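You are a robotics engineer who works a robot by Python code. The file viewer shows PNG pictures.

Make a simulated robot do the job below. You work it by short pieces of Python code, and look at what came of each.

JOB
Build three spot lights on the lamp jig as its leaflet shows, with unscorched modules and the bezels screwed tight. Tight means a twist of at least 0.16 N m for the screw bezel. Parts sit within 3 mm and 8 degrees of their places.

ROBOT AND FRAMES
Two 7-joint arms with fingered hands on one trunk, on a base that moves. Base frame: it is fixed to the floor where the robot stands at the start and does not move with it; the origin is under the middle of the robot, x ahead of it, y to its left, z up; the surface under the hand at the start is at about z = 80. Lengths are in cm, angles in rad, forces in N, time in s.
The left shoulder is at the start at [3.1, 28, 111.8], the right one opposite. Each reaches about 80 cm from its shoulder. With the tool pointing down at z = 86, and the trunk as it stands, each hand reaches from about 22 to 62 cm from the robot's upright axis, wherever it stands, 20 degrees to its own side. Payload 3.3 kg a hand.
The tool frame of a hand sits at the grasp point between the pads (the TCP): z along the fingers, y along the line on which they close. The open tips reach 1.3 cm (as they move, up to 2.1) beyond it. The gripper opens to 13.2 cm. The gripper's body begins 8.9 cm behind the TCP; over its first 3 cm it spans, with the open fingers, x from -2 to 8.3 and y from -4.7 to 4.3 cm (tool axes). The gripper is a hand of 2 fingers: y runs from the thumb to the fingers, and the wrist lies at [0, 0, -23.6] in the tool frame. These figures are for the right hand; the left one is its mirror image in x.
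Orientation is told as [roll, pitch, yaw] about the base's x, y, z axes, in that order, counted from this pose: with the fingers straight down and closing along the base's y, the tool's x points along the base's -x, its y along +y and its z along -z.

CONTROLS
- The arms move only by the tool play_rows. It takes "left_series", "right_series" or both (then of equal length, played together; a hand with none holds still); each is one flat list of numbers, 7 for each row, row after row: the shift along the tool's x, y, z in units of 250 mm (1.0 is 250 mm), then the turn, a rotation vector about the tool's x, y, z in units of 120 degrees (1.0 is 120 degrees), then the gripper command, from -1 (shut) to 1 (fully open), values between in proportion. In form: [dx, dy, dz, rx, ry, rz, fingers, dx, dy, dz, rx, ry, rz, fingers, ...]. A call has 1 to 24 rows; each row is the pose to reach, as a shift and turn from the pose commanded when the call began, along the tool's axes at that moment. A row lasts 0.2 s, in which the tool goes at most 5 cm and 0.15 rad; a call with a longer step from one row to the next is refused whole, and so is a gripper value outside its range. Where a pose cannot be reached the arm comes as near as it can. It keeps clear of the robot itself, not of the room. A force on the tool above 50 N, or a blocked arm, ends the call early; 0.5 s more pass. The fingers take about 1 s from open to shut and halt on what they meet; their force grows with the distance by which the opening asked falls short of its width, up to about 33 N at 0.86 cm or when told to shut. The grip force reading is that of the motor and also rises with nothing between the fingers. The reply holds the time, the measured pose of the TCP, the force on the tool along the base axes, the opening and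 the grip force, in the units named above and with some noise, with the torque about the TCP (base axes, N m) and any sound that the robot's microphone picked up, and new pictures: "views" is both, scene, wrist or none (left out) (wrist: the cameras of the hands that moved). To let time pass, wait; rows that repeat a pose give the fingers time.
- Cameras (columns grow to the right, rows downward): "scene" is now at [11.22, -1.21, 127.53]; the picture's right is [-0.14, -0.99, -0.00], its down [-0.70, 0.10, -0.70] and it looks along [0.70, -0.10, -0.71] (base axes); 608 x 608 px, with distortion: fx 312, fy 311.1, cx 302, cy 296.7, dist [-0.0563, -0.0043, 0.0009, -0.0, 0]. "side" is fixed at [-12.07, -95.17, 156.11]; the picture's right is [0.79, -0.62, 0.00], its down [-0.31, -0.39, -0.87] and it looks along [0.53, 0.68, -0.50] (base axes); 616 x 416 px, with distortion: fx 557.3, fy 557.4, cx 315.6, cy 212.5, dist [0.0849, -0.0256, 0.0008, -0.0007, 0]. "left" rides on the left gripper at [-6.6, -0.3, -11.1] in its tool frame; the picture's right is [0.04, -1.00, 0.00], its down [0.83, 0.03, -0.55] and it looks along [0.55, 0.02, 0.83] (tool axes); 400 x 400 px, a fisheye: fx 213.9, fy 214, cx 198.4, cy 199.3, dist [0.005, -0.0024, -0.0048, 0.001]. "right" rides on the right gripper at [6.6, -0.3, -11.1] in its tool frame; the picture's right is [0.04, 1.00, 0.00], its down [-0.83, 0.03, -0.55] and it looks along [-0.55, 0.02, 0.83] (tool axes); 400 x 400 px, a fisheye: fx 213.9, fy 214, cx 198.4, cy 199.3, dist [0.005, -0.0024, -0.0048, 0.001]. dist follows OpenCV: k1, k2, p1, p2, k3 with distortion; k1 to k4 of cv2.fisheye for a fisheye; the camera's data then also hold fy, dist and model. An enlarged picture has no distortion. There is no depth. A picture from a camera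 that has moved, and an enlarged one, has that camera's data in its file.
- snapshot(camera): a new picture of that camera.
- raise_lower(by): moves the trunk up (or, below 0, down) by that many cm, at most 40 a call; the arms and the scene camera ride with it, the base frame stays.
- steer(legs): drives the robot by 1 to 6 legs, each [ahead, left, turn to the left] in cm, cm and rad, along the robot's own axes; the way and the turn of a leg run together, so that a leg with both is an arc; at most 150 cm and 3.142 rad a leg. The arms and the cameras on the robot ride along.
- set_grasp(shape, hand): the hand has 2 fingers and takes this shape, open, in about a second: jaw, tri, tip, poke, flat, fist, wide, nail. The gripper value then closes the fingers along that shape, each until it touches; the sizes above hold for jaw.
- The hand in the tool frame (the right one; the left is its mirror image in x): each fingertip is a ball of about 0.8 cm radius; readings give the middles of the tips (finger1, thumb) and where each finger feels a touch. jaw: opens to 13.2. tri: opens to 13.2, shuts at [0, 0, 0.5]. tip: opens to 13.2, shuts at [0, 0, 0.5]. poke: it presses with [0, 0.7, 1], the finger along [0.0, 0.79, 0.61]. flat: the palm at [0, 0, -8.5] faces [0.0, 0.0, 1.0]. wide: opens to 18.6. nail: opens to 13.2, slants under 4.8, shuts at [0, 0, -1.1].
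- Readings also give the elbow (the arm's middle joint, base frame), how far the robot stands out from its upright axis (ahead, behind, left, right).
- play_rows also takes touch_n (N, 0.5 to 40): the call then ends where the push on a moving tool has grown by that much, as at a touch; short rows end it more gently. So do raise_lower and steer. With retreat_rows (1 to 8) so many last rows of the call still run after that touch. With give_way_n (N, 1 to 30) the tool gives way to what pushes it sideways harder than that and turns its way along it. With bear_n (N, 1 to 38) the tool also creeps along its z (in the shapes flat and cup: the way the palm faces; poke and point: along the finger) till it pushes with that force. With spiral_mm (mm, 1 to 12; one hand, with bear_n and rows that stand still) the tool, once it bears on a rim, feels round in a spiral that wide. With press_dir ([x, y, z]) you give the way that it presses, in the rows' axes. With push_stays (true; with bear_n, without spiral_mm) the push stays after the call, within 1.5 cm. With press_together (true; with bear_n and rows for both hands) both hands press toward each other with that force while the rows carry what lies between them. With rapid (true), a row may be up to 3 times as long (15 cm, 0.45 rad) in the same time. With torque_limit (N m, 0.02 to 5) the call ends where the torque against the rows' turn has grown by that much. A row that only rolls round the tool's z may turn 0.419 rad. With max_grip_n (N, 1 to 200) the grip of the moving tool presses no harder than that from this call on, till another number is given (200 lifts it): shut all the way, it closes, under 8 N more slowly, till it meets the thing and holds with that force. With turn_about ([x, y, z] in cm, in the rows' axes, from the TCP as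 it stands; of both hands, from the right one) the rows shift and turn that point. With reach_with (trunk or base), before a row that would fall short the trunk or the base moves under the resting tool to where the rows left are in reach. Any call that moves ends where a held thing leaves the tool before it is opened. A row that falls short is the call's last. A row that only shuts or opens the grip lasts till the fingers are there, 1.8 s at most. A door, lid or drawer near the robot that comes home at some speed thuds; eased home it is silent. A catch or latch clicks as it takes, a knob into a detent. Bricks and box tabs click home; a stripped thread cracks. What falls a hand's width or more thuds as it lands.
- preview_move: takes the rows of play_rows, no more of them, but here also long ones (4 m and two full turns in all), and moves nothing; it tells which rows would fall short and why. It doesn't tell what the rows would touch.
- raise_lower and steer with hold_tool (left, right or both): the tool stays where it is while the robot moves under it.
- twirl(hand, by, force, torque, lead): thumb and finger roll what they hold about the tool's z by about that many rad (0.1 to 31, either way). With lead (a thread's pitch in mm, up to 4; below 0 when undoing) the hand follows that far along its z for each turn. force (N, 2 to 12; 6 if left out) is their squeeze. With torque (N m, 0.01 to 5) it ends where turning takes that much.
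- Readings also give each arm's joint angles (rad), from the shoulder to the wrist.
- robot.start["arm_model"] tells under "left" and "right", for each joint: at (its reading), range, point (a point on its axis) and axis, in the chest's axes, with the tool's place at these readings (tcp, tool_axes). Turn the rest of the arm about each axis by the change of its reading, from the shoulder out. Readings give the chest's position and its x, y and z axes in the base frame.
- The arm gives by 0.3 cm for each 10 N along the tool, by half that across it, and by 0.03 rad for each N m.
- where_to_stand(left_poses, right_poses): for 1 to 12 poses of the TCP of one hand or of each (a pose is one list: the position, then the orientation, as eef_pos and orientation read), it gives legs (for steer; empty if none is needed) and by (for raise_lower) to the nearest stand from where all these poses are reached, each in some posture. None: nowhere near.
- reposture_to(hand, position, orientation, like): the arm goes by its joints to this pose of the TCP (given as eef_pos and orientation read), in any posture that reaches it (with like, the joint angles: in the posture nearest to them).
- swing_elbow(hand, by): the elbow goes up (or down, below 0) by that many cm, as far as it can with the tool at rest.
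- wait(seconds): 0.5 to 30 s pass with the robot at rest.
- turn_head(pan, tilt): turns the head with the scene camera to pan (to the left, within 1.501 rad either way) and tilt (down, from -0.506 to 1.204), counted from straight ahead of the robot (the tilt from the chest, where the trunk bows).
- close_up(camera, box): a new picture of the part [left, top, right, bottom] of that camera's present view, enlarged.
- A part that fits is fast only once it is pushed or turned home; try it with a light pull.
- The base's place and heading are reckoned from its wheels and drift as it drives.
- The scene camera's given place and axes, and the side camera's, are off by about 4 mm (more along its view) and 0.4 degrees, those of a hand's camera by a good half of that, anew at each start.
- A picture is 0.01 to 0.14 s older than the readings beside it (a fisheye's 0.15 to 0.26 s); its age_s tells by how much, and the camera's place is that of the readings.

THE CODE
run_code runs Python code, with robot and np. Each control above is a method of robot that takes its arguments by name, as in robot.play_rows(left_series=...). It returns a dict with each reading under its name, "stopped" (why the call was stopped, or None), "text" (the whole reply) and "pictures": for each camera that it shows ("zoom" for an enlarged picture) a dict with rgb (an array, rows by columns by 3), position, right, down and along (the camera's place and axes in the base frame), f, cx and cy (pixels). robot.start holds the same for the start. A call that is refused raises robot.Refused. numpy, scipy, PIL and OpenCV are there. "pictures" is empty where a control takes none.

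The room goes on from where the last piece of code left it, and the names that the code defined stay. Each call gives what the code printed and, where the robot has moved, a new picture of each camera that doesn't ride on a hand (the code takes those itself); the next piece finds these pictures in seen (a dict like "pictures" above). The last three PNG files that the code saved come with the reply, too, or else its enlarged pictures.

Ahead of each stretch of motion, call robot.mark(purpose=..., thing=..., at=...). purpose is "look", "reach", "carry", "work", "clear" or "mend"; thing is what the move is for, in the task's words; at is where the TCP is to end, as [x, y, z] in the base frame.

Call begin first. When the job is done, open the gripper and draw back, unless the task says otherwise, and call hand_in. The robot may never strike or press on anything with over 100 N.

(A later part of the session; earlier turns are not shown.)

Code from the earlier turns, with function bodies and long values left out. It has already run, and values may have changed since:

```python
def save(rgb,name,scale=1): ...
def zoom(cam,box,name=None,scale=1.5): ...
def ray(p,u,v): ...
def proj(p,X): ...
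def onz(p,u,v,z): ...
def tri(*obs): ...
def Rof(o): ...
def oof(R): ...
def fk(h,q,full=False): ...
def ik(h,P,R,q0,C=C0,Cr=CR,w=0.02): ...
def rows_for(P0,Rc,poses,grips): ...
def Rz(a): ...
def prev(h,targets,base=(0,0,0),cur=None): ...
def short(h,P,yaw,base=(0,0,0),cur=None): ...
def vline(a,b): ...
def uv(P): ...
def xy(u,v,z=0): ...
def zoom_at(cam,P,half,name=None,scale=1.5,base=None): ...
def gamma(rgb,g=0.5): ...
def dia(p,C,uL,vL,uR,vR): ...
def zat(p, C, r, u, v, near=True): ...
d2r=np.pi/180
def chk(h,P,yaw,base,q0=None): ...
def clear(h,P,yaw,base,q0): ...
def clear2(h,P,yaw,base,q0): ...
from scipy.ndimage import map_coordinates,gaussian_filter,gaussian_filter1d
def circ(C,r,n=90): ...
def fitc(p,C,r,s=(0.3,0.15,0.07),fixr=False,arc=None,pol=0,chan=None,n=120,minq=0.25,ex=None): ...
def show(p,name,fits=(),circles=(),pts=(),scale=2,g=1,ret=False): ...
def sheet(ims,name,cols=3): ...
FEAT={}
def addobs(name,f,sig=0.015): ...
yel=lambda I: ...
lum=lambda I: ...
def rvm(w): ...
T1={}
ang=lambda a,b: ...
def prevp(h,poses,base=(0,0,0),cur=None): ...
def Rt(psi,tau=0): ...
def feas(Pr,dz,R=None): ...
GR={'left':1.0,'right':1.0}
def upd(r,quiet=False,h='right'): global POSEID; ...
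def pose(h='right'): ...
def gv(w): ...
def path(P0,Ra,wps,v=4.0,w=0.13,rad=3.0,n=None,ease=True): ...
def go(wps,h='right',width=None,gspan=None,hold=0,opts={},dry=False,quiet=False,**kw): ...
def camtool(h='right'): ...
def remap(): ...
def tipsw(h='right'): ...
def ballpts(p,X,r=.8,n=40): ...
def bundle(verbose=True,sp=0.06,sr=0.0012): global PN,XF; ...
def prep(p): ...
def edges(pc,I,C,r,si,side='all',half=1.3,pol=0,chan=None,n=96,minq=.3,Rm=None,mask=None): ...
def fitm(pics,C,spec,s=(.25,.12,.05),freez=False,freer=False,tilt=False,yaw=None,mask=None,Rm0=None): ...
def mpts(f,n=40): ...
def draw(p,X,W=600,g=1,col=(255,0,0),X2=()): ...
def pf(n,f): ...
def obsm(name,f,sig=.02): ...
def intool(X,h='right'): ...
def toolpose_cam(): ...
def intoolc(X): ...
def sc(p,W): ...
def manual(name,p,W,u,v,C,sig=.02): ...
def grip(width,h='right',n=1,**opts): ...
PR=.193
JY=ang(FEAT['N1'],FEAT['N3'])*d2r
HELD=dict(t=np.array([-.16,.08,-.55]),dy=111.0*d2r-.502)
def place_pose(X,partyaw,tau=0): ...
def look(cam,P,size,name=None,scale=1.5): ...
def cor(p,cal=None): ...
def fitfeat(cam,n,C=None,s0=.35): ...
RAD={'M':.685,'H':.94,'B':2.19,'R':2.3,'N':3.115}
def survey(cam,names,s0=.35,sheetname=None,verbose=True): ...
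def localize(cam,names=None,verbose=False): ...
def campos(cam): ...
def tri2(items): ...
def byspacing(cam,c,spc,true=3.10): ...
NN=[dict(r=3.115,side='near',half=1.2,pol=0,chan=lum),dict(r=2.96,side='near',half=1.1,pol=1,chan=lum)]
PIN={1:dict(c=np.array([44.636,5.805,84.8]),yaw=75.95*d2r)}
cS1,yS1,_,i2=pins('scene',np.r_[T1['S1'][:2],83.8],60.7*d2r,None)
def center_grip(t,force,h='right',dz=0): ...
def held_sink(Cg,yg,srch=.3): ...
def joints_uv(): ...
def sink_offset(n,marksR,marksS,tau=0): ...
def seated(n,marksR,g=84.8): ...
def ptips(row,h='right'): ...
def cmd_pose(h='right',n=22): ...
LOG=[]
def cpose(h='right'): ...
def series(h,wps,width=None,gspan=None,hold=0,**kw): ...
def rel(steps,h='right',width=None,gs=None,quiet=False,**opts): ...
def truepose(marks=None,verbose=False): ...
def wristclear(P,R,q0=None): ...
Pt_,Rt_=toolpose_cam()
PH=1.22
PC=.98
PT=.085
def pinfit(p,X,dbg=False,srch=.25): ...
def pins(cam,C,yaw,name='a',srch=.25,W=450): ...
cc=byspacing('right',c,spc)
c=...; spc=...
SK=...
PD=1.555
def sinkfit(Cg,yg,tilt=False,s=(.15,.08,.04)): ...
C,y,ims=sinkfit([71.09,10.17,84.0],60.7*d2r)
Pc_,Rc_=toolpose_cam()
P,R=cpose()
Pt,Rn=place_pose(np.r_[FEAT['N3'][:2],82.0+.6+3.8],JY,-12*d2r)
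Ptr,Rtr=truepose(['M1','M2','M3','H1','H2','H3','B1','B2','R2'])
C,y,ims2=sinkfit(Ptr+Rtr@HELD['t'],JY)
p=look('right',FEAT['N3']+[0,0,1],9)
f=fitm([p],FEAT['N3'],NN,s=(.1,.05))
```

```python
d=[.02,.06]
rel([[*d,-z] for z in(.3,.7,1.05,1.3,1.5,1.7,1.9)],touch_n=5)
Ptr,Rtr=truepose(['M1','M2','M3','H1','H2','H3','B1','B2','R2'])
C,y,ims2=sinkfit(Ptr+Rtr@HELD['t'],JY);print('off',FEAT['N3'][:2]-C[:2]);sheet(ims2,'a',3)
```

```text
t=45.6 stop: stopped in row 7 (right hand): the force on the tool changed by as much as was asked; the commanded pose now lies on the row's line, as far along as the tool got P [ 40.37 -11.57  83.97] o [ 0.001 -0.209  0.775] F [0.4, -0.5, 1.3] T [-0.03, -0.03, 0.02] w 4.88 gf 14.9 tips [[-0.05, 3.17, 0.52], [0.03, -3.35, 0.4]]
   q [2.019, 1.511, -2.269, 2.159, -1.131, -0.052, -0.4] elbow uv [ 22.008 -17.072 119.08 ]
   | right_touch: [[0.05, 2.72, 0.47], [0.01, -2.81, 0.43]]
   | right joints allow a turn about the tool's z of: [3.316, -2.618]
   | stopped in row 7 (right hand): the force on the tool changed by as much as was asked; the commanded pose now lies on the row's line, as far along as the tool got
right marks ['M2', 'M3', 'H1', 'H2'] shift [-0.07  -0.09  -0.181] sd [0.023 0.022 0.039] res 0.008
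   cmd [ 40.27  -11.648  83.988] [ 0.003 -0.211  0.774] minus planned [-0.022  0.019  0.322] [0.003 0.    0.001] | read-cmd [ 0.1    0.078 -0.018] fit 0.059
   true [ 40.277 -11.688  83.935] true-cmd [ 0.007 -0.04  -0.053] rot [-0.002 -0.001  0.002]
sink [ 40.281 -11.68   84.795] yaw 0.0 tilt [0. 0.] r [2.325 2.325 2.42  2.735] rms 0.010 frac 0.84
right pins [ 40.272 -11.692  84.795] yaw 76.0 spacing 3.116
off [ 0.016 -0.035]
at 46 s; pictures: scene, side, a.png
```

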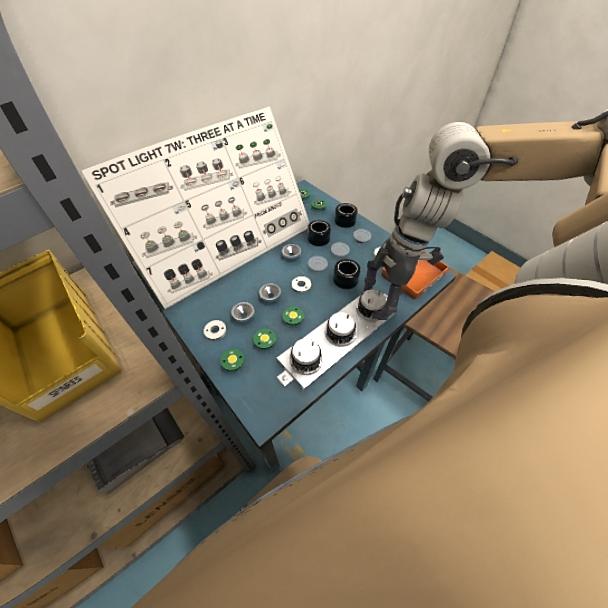

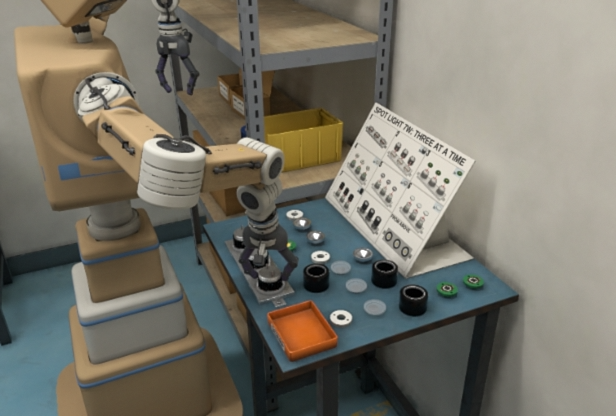

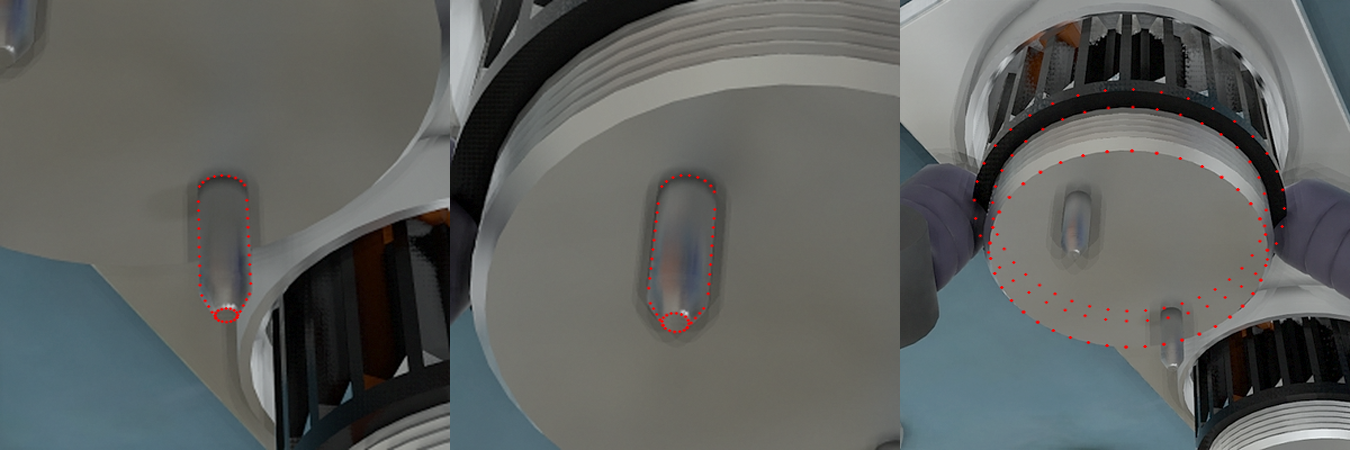

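```python
PIN[3]=dict(c=np.r_[C[:2],84.8],yaw=y)
localize('scene',['M1','M2','M3','H1','H2','H3','B1','R1','R2']);bundle(1,sp=.12,sr=.0007);remap()
grn=lambda I:I[...,1]-.5*(I[...,0]+I[...,2])
MOD=[dict(r=2.2,side='far',half=1.5,pol=0),dict(r=2.2,side='near',half=1.5,pol=-1,chan=lum,smax=.08),dict(r=.25,dx=1.555,pol=1,chan=lum,n=32,smax=.12),dict(r=.25,dx=-1.555,pol=1,chan=lum,n=32,smax=.12)]
HOL=[dict(r=2.21,side='far',half=1.5,pol=-1,chan=lum),dict(r=2.21,side='near',half=1.4,pol=-1,chan=lum,smax=.08),dict(r=.25,dx=1.555,pol=1,chan=lum,n=32,smax=.12),dict(r=.25,dx=-1.555,pol=1,chan=lum,n=32,smax=.12),dict(r=.94,pol=1,chan=lum)]
PART={};ims=[]
for n in('M1','M2','M3','H1','H2','H3'):
    spec=MOD if n[0]=='M' else HOL;C=FEAT[n]-([0,0,.1] if n[0]=='M' else 0)
    pa=look('scene',C,6.5);pb=look('side',C,6.5)
    f=fitm([pa,pb],C,spec,s=(.12,.06,.04),freer=True,freez=True,yaw=ang(T1[n+'a'],T1[n+'b'])*d2r);pf(n,f);print('   FEAT',FEAT[n]);PART[n]=f
    ims+= [draw(pa,mpts(f),450,.8),draw(pb,mpts(f),450,.8,X2=circ(f['C']-[0,0,.5 if n[0]=='M' else .8],2.2,40))]
sheet(ims,'a',4)
```

```text
scene marks ['M1', 'M2', 'M3', 'H1', 'H2', 'B1', 'R1', 'R2'] shift [-0.02   0.013 -0.005] sd [0.043 0.043 0.034] res 0.003
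scene [ 0.524  0.076  0.213  0.672 -0.08   0.071] +- [0.092 0.08  0.109 0.079 0.132 0.127]
right [ 0.051  0.032 -0.231 -0.178  0.112 -0.   ] +- [0.032 0.03  0.075 0.072 0.107 0.146]
rms 0.005 worst [('H1', 'right', 16, 0.018), ('H1', 'right', 8, 0.017), ('S3a_tip', 'scene', 8, 0.014)] XF {0: array([-0.61 , -0.655, -0.002])} cost 25.7 172 tips [-0.023 -0.025 -0.004 -0.002  0.02   0.006]
M1 [55.792 13.782 81.41 ] yaw 51.4 tilt [0. 0.] r [2.195 2.198 0.251 0.249] rms 0.008 frac 0.59
   FEAT [55.771 13.791 81.496]
M2 [53.817  6.74  81.398] yaw 85.7 tilt [0. 0.] r [2.196 2.198 0.247 0.25 ] rms 0.006 frac 0.56
   FEAT [53.792  6.76  81.495]
M3 [52.539 -0.904 81.444] yaw 105.0 tilt [0. 0.] r [2.193 2.196 0.248 0.245] rms 0.006 frac 0.71
   FEAT [52.538 -0.9   81.495]
H1 [63.516 10.864 80.949] yaw 45.5 tilt [0. 0.] r [2.199 2.201 0.249 0.25  0.934] rms 0.006 frac 1.00
   FEAT [63.515 10.863 80.946]
H2 [56.404 -9.188 80.946] yaw 168.9 tilt [0. 0.] r [2.199 2.199 0.248 0.247 0.933] rms 0.006 frac 1.00
   FEAT [56.407 -9.19  80.946]
H3 [ 45.897 -29.04   80.938] yaw 111.2 tilt [0. 0.] r [2.202 2.201 0.248 0.249 0.935] rms 0.006 frac 0.59
   FEAT [ 45.899 -29.035  80.946]
at 46 s; pictures: a.png
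```

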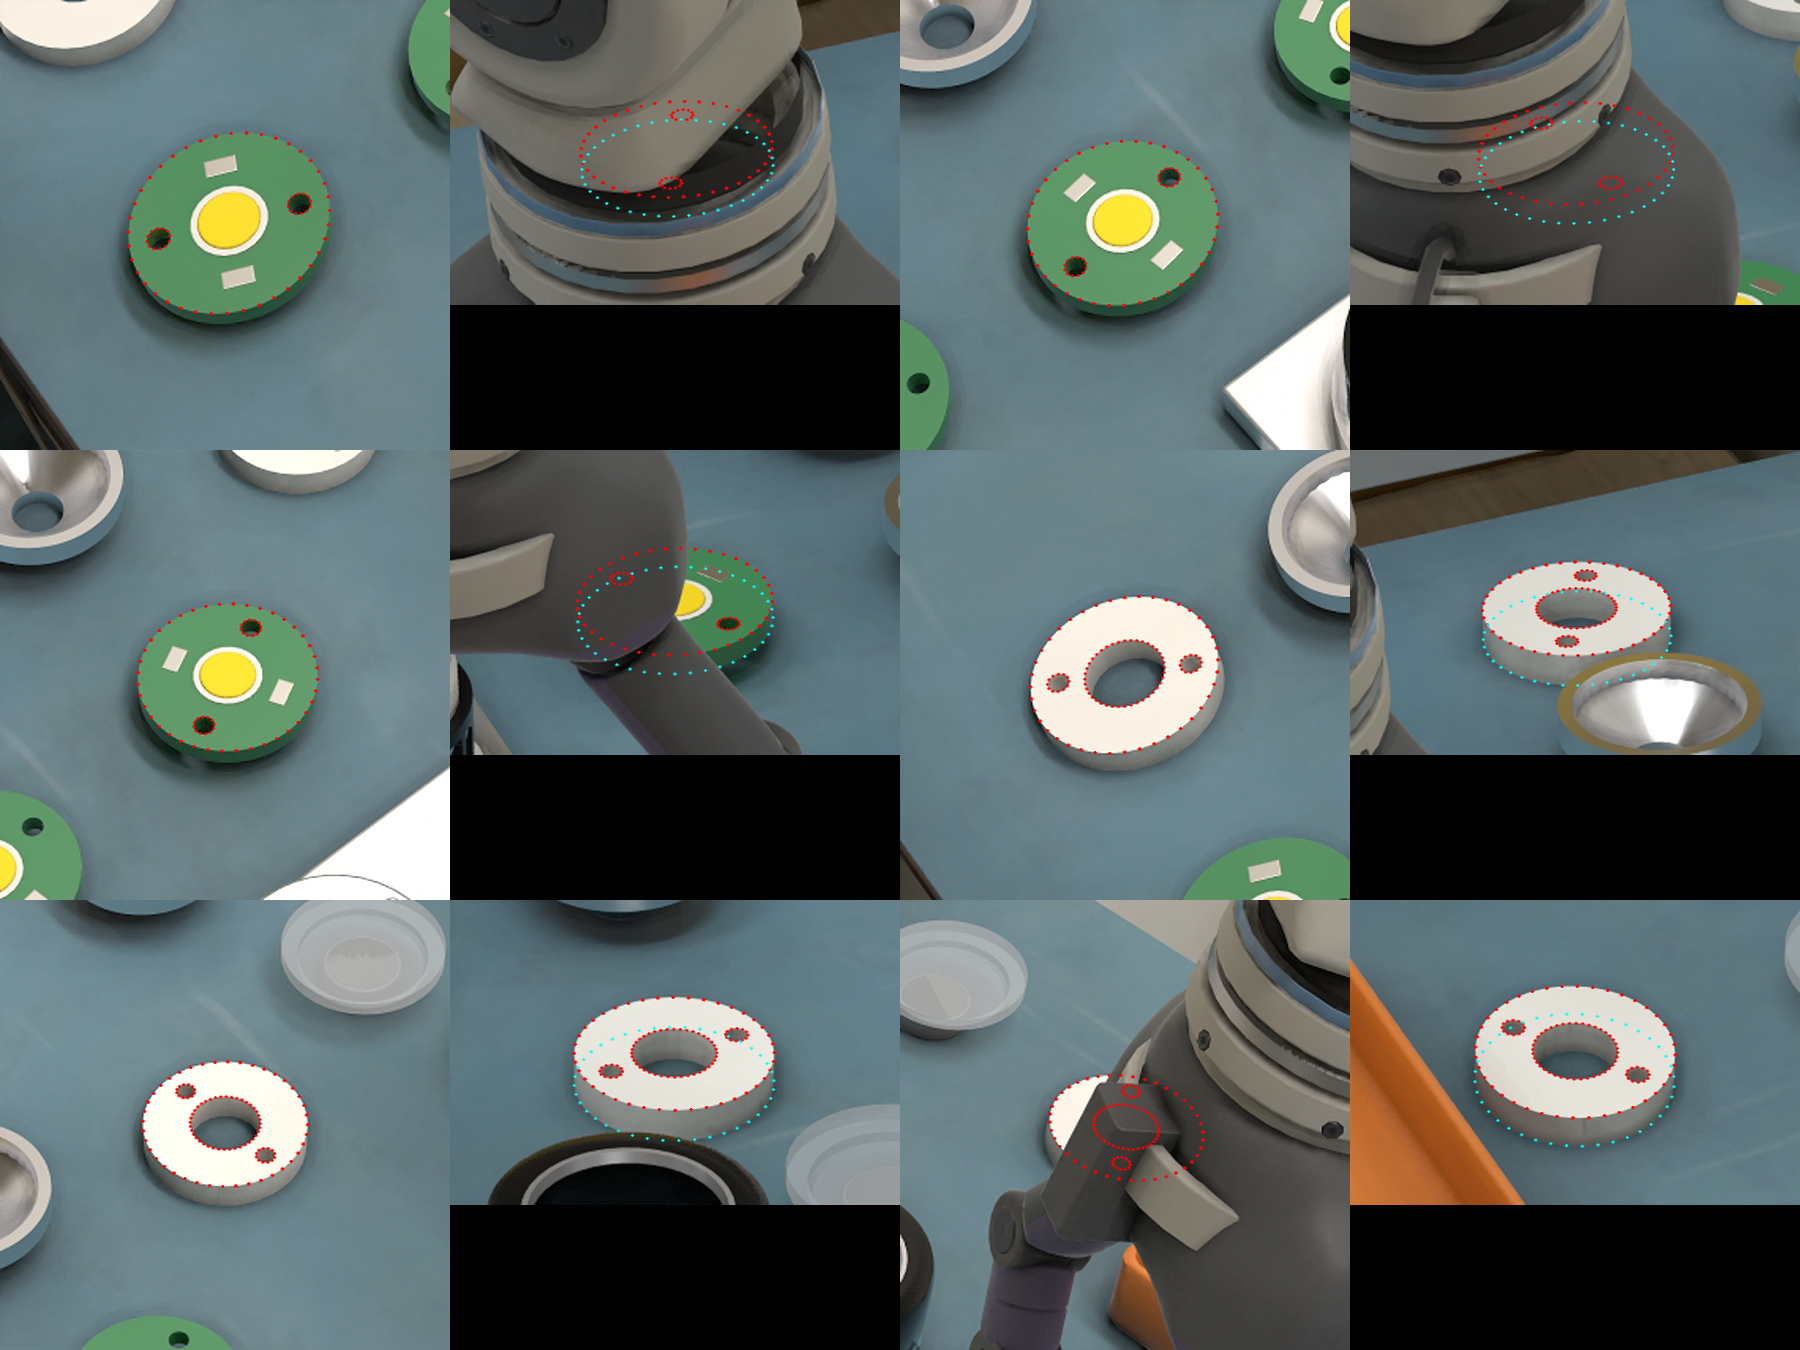

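```python
for e in MOD+HOL:
    if e['r']>2: e['r']=2.199
    elif e['r']<.3: e['r']=.249
HOL[4]['r']=.934;RAD['H']=.934
TZ=FEAT['H1'][2]-.8;SZ=TZ+4.8;print(TZ)
Ptr,Rtr=truepose();LOG[:]=LOG[-1:]
C,y,_=sinkfit(Ptr+Rtr@HELD['t'],JY)
BIAS=np.array([0,-.05,.08])
P,R=cpose()
robot.mark(purpose='clear',thing='heat sink',at=[float(P[0]),float(P[1]),89.0])
grip(6.8)
def grasp_pose(C,yaw,tau=0):
    R=Rof([0,tau,yaw]);return np.array(C,float)-R@[0,0,.5]-BIAS,R
f=PART['M3'];Pg,Rg=grasp_pose(np.r_[f['C'][:2],TZ+1.18],f['yaw']-np.pi/2)
robot.mark(purpose='reach',thing='module',at=[float(x) for x in Pg])
go([(P+[0,0,5.5],R),(Pg+[0,0,7.2],Rg),(Pg+[0,0,.7],Rg),(Pg,Rg)],v=[2.2,4,2,.4],rad=[2.5,3,0],width=5.5,gspan=(1,2))
Ptr,Rtr=truepose(['M1','M2','M3','H1','H2','R1','R2'])
def discfit(spec,Cg,yg,tilt=False,s=(.15,.07,.035),size=5.6):
    p=look('right',Cg,size);f=fitm([p],Cg,spec,s=s,freez=True,tilt=tilt,yaw=yg);pf('disc',f);return f
f=discfit(MOD,np.r_[PART['M3']['C'][:2],TZ+1.3],PART['M3']['yaw']);print('in tool',Rtr.T@(f['C']-Ptr))
ps=look('side',f['C'],9);sheet([draw(f['pics'][0],mpts(f),700,.8),draw(ps,[],1000,.8)],'a',2)
```

```text
80.14579013456931
right marks ['M2', 'M3', 'H1', 'H2'] shift [-0.006 -0.023 -0.092] sd [0.023 0.022 0.039] res 0.007
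   true [ 40.341 -11.622  84.024] true-cmd [0.071 0.026 0.035] rot [-0.002 -0.001  0.002]
sink [ 40.323 -11.621  84.9  ] yaw 0.0 tilt [0. 0.] r [2.325 2.325 2.42  2.735] rms 0.010 frac 0.86
right pins [ 40.317 -11.63   84.9  ] yaw 76.0 spacing 3.117
t=46.5 stop: None P [ 40.19 -11.69  83.86] o [ 0.002 -0.209  0.774] F [0.0, -0.2, 0.5] T [0.01, -0.01, 0.01] w 6.76 gf 0.0 tips [[0.01, 4.12, 0.55], [-0.02, -4.31, 0.42]]
   q [2.018, 1.511, -2.271, 2.161, -1.129, -0.052, -0.4] elbow uv [ 22.008 -17.072 119.08 ]
   | left_mean force: [-0.22, 0.08, 0.18]
   | right_mean force: [0.37, -0.24, 0.79]
   | right joints allow a turn about the tool's z of: [3.316, -2.618]
   cmd [ 40.283 -11.654  83.986] [ 0.002 -0.209  0.776] minus planned [-0.009  0.012  0.32 ] [0.002 0.001 0.002] | read-cmd [-0.093 -0.036 -0.126] fit 0.058
t=49.3 stop: None P [52.54 -0.91 81.76] o [-0.003  0.003  0.258] F [0.1, -0.2, 0.1] T [0.0, -0.01, 0.0] w 5.52 gf 0.0 tips [[0.01, 3.45, 0.52], [0.01, -3.64, 0.5]]
   q [1.721, 0.665, -2.075, 1.859, -1.136, -0.026, 0.675] elbow uv [ 41.937  -4.159 121.02 ]
   | right joints allow a turn about the tool's z of: [2.443, -3.665]
right marks ['M3', 'H2', 'R1', 'R2'] shift [0.029 0.014 0.013] sd [0.014 0.014 0.023] res 0.002
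   cmd [52.559 -0.867 81.717] [-0.002 -0.001  0.26 ] minus planned [ 0.02  -0.013 -0.029] [-0.002 -0.001 -0.002] | read-cmd [-0.019 -0.043  0.043] fit 0.067
   true [52.625 -0.885 81.914] true-cmd [ 0.066 -0.018  0.198] rot [-0.001  0.002  0.   ]
disc [52.559 -0.895 81.415] yaw 105.0 tilt [0. 0.] r [2.199 2.199 0.249 0.249] rms 0.005 frac 0.97
in tool [0.066 0.008 0.5  ]
at 49 s; pictures: scene, side, a.png
```

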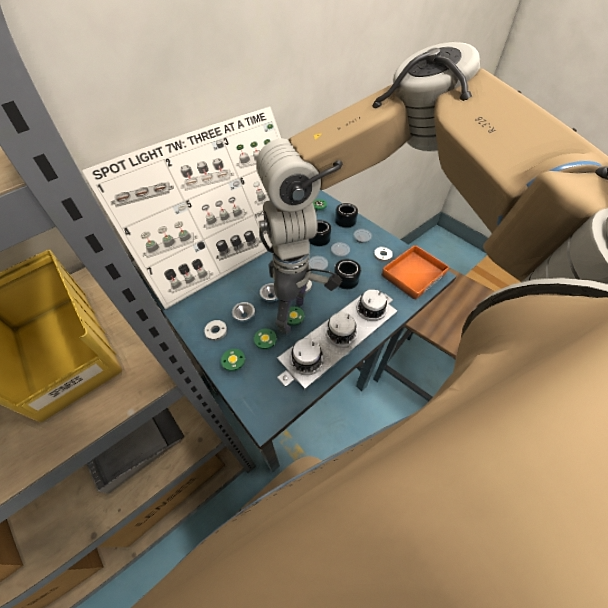

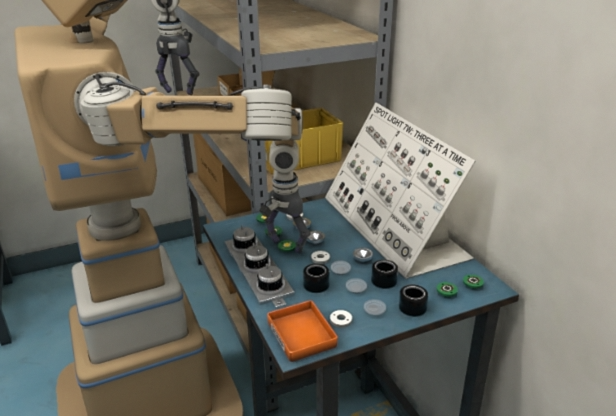

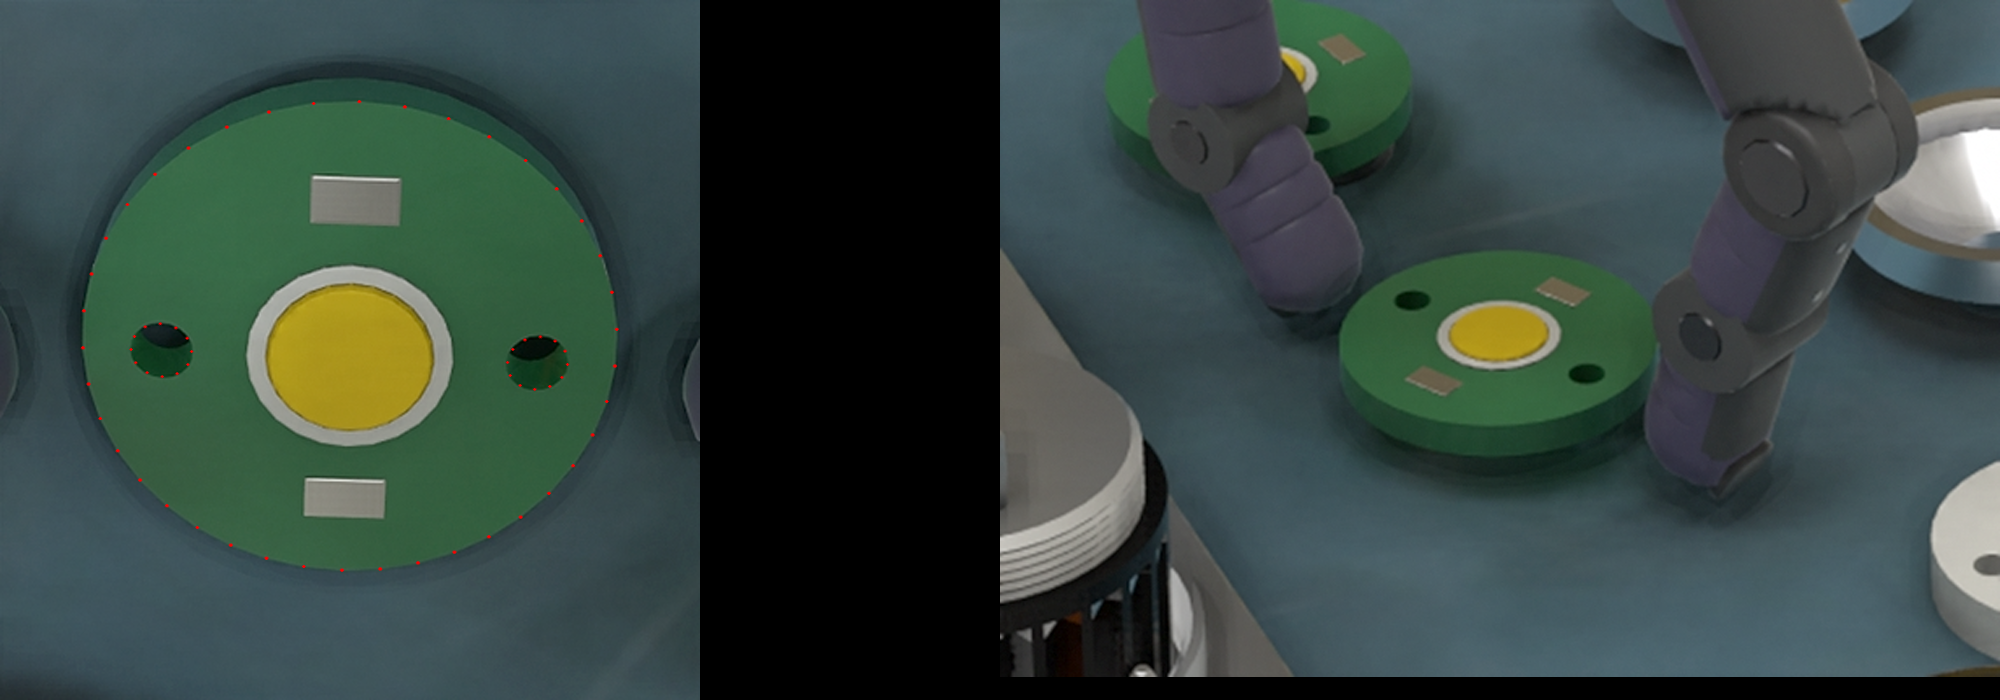

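```python
localize('scene',['M1','M2','H1','H3','B1','R1','B3'])
def sinkmap(k,cams=('scene','side')):
    C0_=np.r_[PIN[k]['c'][:2],SZ];ps=[look(c,C0_,7.5) for c in cams]
    f=fitm(ps,C0_,SK,s=(.12,.05),freez=len(cams)>1);c,y,spc,ims=pins('scene',f['C'],JY,None,.12);pf('sink%d'%k,f)
    return f,c,y,ims+[draw(p,mpts(f),450,.8) for p in ps]
ims=[]
for k in(1,2,3):
    f,c,y,i_=sinkmap(k);PIN[k].update(c=(f['C']+c)/2,yaw=y);ims+=i_
sheet(ims,'b',4)
P,R=cpose();w=R@[.05,0,0]+[0,0,-.17]
rel([w,w],gs=[GR['right'],-1.],max_grip_n=8)
def held_disc(spec,tg,yg,tilt=True):
    P,R=toolpose_cam();f=discfit(spec,P+R@tg,yg,tilt=tilt)
    HELD.update(t=R.T@(f['C']-P),dy=f['yaw']-oof(R)[2],n=R.T@f['Rm'][:,2]);print('held',HELD['t'],np.degrees(HELD['dy']));return f
f=held_disc(MOD,[0,0,.33],105*d2r);save(draw(f['pics'][0],mpts(f),700,.8),'a.png')
```

```text
scene marks ['M1', 'M2', 'H1', 'H3', 'B1', 'R1', 'B3'] shift [-0.002  0.013 -0.001] sd [0.042 0.039 0.029] res 0.003
scene pins [44.634  5.788 84.937] yaw 75.9 spacing 3.085
sink1 [44.642  5.777 84.937] yaw 0.0 tilt [0. 0.] r [2.325 2.325 2.42  2.735] rms 0.011 frac 0.67
scene pins [42.498 -2.938 84.949] yaw 77.0 spacing 3.092
sink2 [42.504 -2.967 84.949] yaw 0.0 tilt [0. 0.] r [2.325 2.325 2.42  2.735] rms 0.011 frac 0.60
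scene pins [ 40.287 -11.637  84.956] yaw 75.9 spacing 3.081
sink3 [ 40.295 -11.674  84.956] yaw 0.0 tilt [0. 0.] r [2.325 2.325 2.42  2.735] rms 0.012 frac 0.57
t=50.9 stop: None P [52.66 -0.73 81.7 ] o [-0.003  0.003  0.258] F [0.1, -0.8, 0.6] T [0.01, -0.02, -0.01] w 3.88 gf 7.5 tips [[-0.04, 2.77, 0.55], [-0.03, -2.73, 0.57]]
   q [1.717, 0.663, -2.075, 1.859, -1.133, -0.03, 0.677] elbow uv [ 41.511  -4.138 121.22 ]
   | right_touch: [[0.13, 2.2, 0.54], [0.13, -2.12, 0.58]]
   | right joints allow a turn about the tool's z of: [2.443, -3.665]
disc [52.377 -0.876 81.54 ] yaw 104.9 tilt [-0.201 -0.114] r [2.199 2.199 0.249 0.249] rms 0.006 frac 0.91
held [0.099 0.073 0.142] 90.02848895073988
at 51 s; pictures: scene, side, b.png, a.png
```

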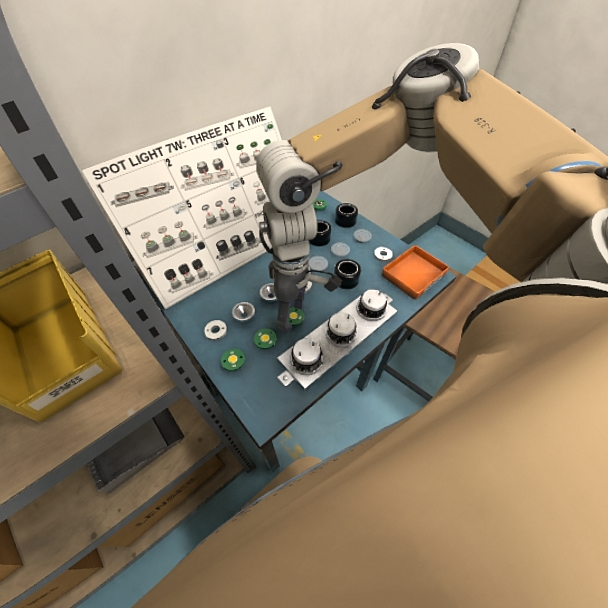

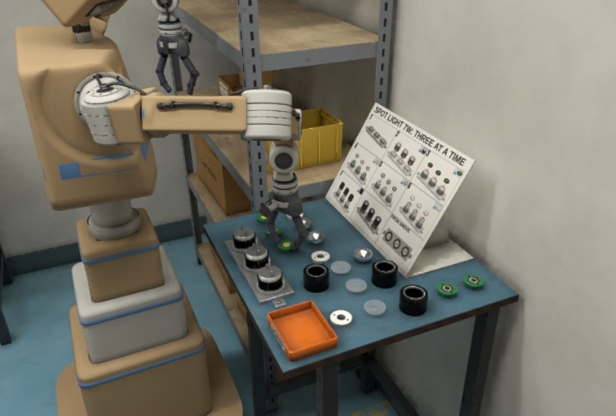

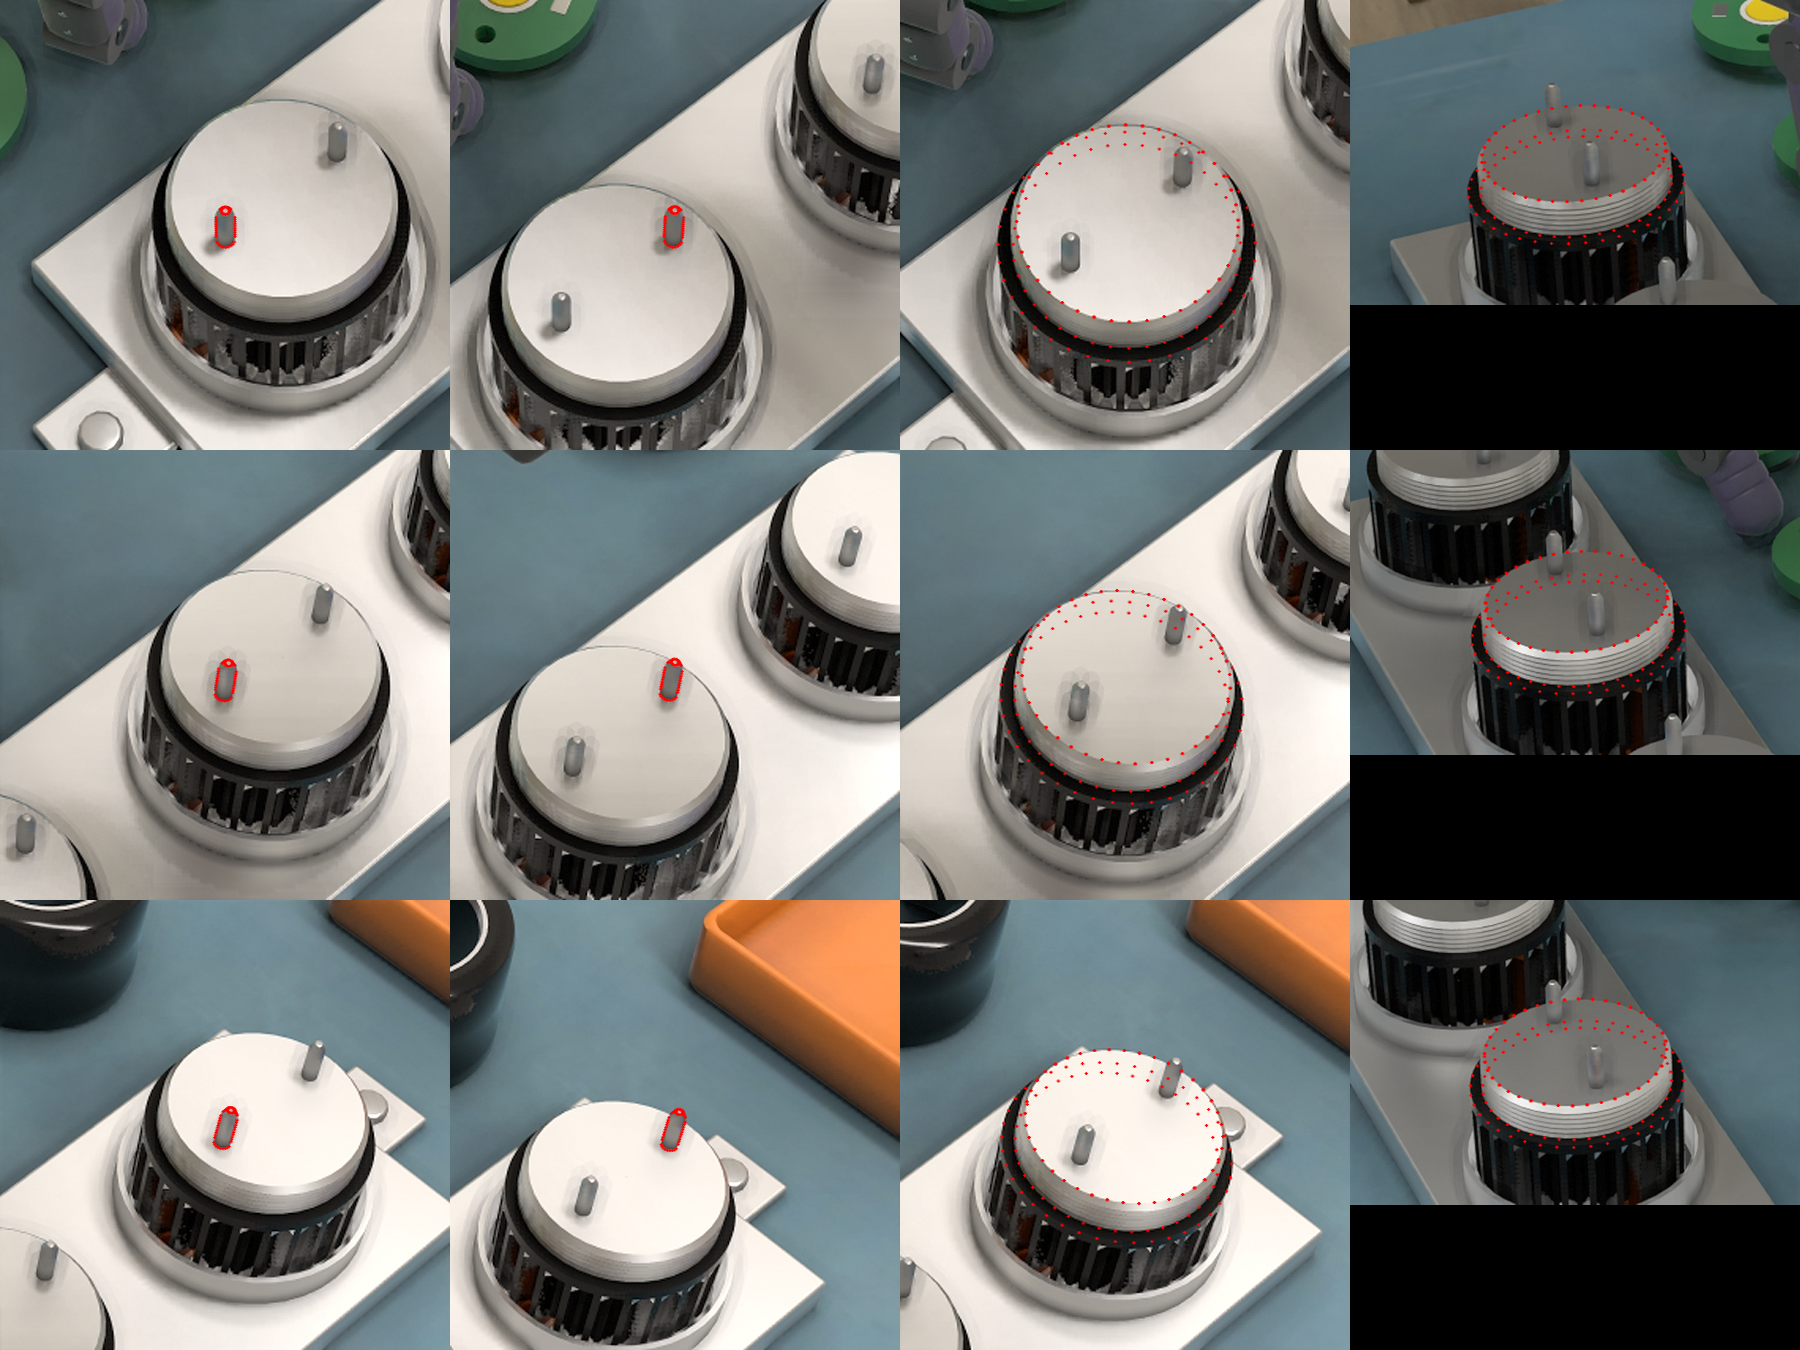

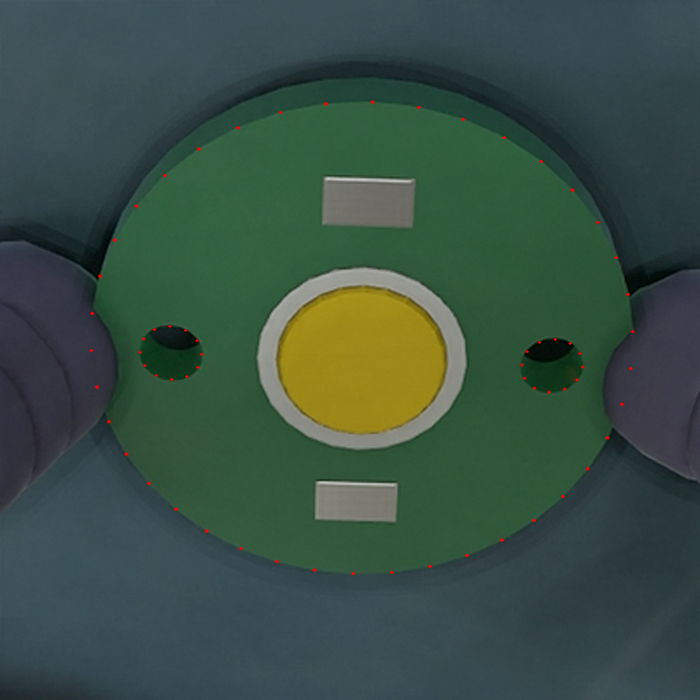

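```python
PD=1.541
for e in MOD+HOL:
    if 'dx' in e: e['dx']=np.sign(e['dx'])*PD
LIVE=['M1','M2','H1','H2','H3','B1','B2','B3','R1','R2']
BIAS=np.array([.04,-.01,.03])
def carry(k,ztop,lift,tau=0,thing='module',zend=None,via=None):
    P,R=cpose();Pt,Rn=place_pose(np.r_[PIN[k]['c'][:2],ztop]-BIAS,PIN[k]['yaw'] if HELD['dy'] is not None else None,tau)
    robot.mark(purpose='carry',thing=thing,at=[float(Pt[0]),float(Pt[1]),float(zend or Pt[2])])
    go([(np.r_[P[:2],lift],R),(np.r_[Pt[:2],lift],Rn),(Pt+[0,0,.5],Rn),(Pt,Rn)],v=[2.4,3.5,1.2,.25],rad=[3.5,1.5,0])
SKN=[dict(r=2.325,dz=0,side='near',half=1.2,pol=0,smax=.06),dict(r=2.42,dz=-.99,side='near',half=.9,pol=-1,chan=lum),dict(r=2.735,dz=-.99,side='near',half=1.3,pol=1,chan=lum)]
def hover_check(k,spec,marks=None,thick=.5):
    tp=truepose(marks or LIVE)
    Ptr,Rtr=tp if tp is not None else toolpose_cam()
    f=discfit(spec,Ptr+Rtr@HELD['t'],PIN[k]['yaw'],tilt=True)
    Cb=f['C']-f['Rm'][:,2]*thick
    p=look('right',PIN[k]['c']+[0,0,.3],7.5);g=fitm([p],PIN[k]['c'],SKN,s=(.12,.05));pf('sink',g)
    print('in tool',Rtr.T@(f['C']-Ptr),'| map-part',PIN[k]['c'][:2]-Cb[:2],'seen-part',g['C'][:2]-Cb[:2],'dyaw %.1f'%np.degrees(PIN[k]['yaw']-f['yaw']),'gap to tips %.2f'%(Cb[2]-SZ-PH))
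    tipsP=np.concatenate([circ(PIN[k]['c']+s*PD*np.array([np.cos(PIN[k]['yaw']),np.sin(PIN[k]['yaw']),0])+[0,0,PH],PT,10) for s in(1,-1)])
    ps=look('side',Cb,8);pc=look('scene',Cb,8)
    sheet([draw(p,np.r_[mpts(g),mpts(f)],700,.8,X2=tipsP),draw(pc,mpts(f),700,.8,X2=tipsP),draw(ps,mpts(f),700,.8,X2=tipsP)],'a',3)
    return f,g,Cb
carry(3,SZ+PH+.3+.5,89.6,zend=86.2)
f,g,Cb=hover_check(3,MOD)
```

```text
cmd [52.501 -0.887 81.568] [-0.    -0.001  0.261] minus planned [-0.009 -0.007  0.022] [0.002 0.001 0.001] | read-cmd [0.159 0.157 0.132] fit 0.050
t=53.9 stop: None P [ 40.2  -11.67  87.1 ] o [ 0.001  0.002 -0.24 ] F [-0.5, -0.5, 0.4] T [0.02, 0.02, -0.03] w 3.89 gf 7.7 tips [[-0.04, 2.77, 0.55], [-0.03, -2.73, 0.57]]
   q [2.018, 1.285, -2.166, 2.215, -1.353, -0.019, 0.906] elbow uv [ 27.669 -15.373 122.17 ]
   | right_touch: [[0.07, 2.21, 0.54], [0.02, -2.2, 0.45]]
   | right joints allow a turn about the tool's z of: [2.094, -3.84]
right marks ['M1', 'M2', 'H1', 'H2', 'B1', 'B2'] shift [ 0.145 -0.07  -0.082] sd [0.02  0.018 0.017] res 0.007
   cmd [ 40.326 -11.709  87.069] [ 0.001 -0.    -0.248] minus planned [-0.002  0.031 -0.008] [ 0.001 -0.001 -0.002] | read-cmd [-0.126  0.039  0.031] fit 0.060
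   true [ 40.245 -11.697  87.139] true-cmd [-0.081  0.012  0.069] rot [-0.003  0.002  0.009]
disc [ 40.129 -11.58   87.054] yaw 76.2 tilt [-0.18   0.882] r [2.199 2.199 0.249 0.249] rms 0.008 frac 0.60
sink [ 40.31  -11.675  84.956] yaw 0.0 tilt [0. 0.] r [2.325 2.42  2.735] rms 0.007 frac 0.97
in tool [0.141 0.086 0.085] | map-part [ 0.169 -0.074] seen-part [ 0.189 -0.093] dyaw -0.2 gap to tips 0.39
at 54 s; pictures: scene, side
```

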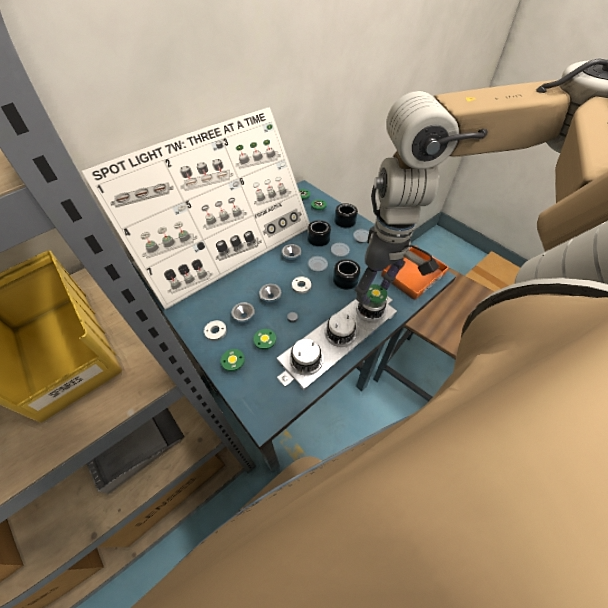

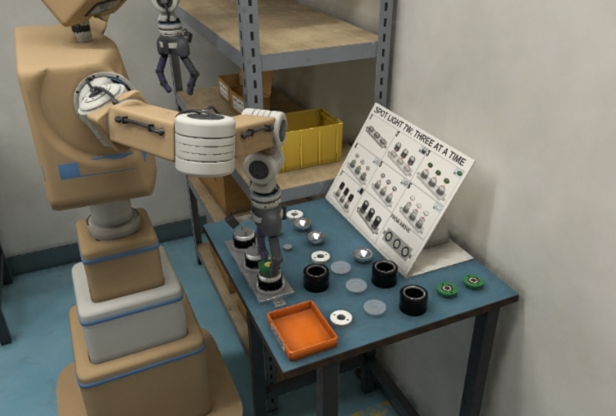

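```python
def sheet(ims,name,cols=3):
    h=max(i.shape[0] for i in ims);w=max(i.shape[1] for i in ims);cols=min(cols,len(ims));rows=-(-len(ims)//cols)
    o=np.zeros((rows*h,cols*w,3),np.uint8)
    for k,i in enumerate(ims): o[k//cols*h:k//cols*h+i.shape[0],k%cols*w:k%cols*w+i.shape[1]]=i
    s=min(1,1900/max(o.shape[:2]));save(o,name+'.png',s)
f,g,Cb=hover_check(3,MOD);save(draw(f['pics'][0],mpts(f),900,.8),'b.png')
```

```text
right marks ['M1', 'M2', 'H1', 'H2', 'B1', 'B2'] shift [ 0.145 -0.07  -0.082] sd [0.02  0.018 0.017] res 0.007
   true [ 40.245 -11.697  87.139] true-cmd [-0.081  0.012  0.069] rot [-0.003  0.002  0.009]
disc [ 40.127 -11.58   87.055] yaw 76.2 tilt [-0.167  0.882] r [2.199 2.199 0.249 0.249] rms 0.008 frac 0.60
sink [ 40.311 -11.675  84.956] yaw 0.0 tilt [0. 0.] r [2.325 2.42  2.735] rms 0.007 frac 0.97
in tool [0.142 0.086 0.084] | map-part [ 0.171 -0.074] seen-part [ 0.191 -0.093] dyaw -0.3 gap to tips 0.39
at 54 s; pictures: a.png, b.png
```

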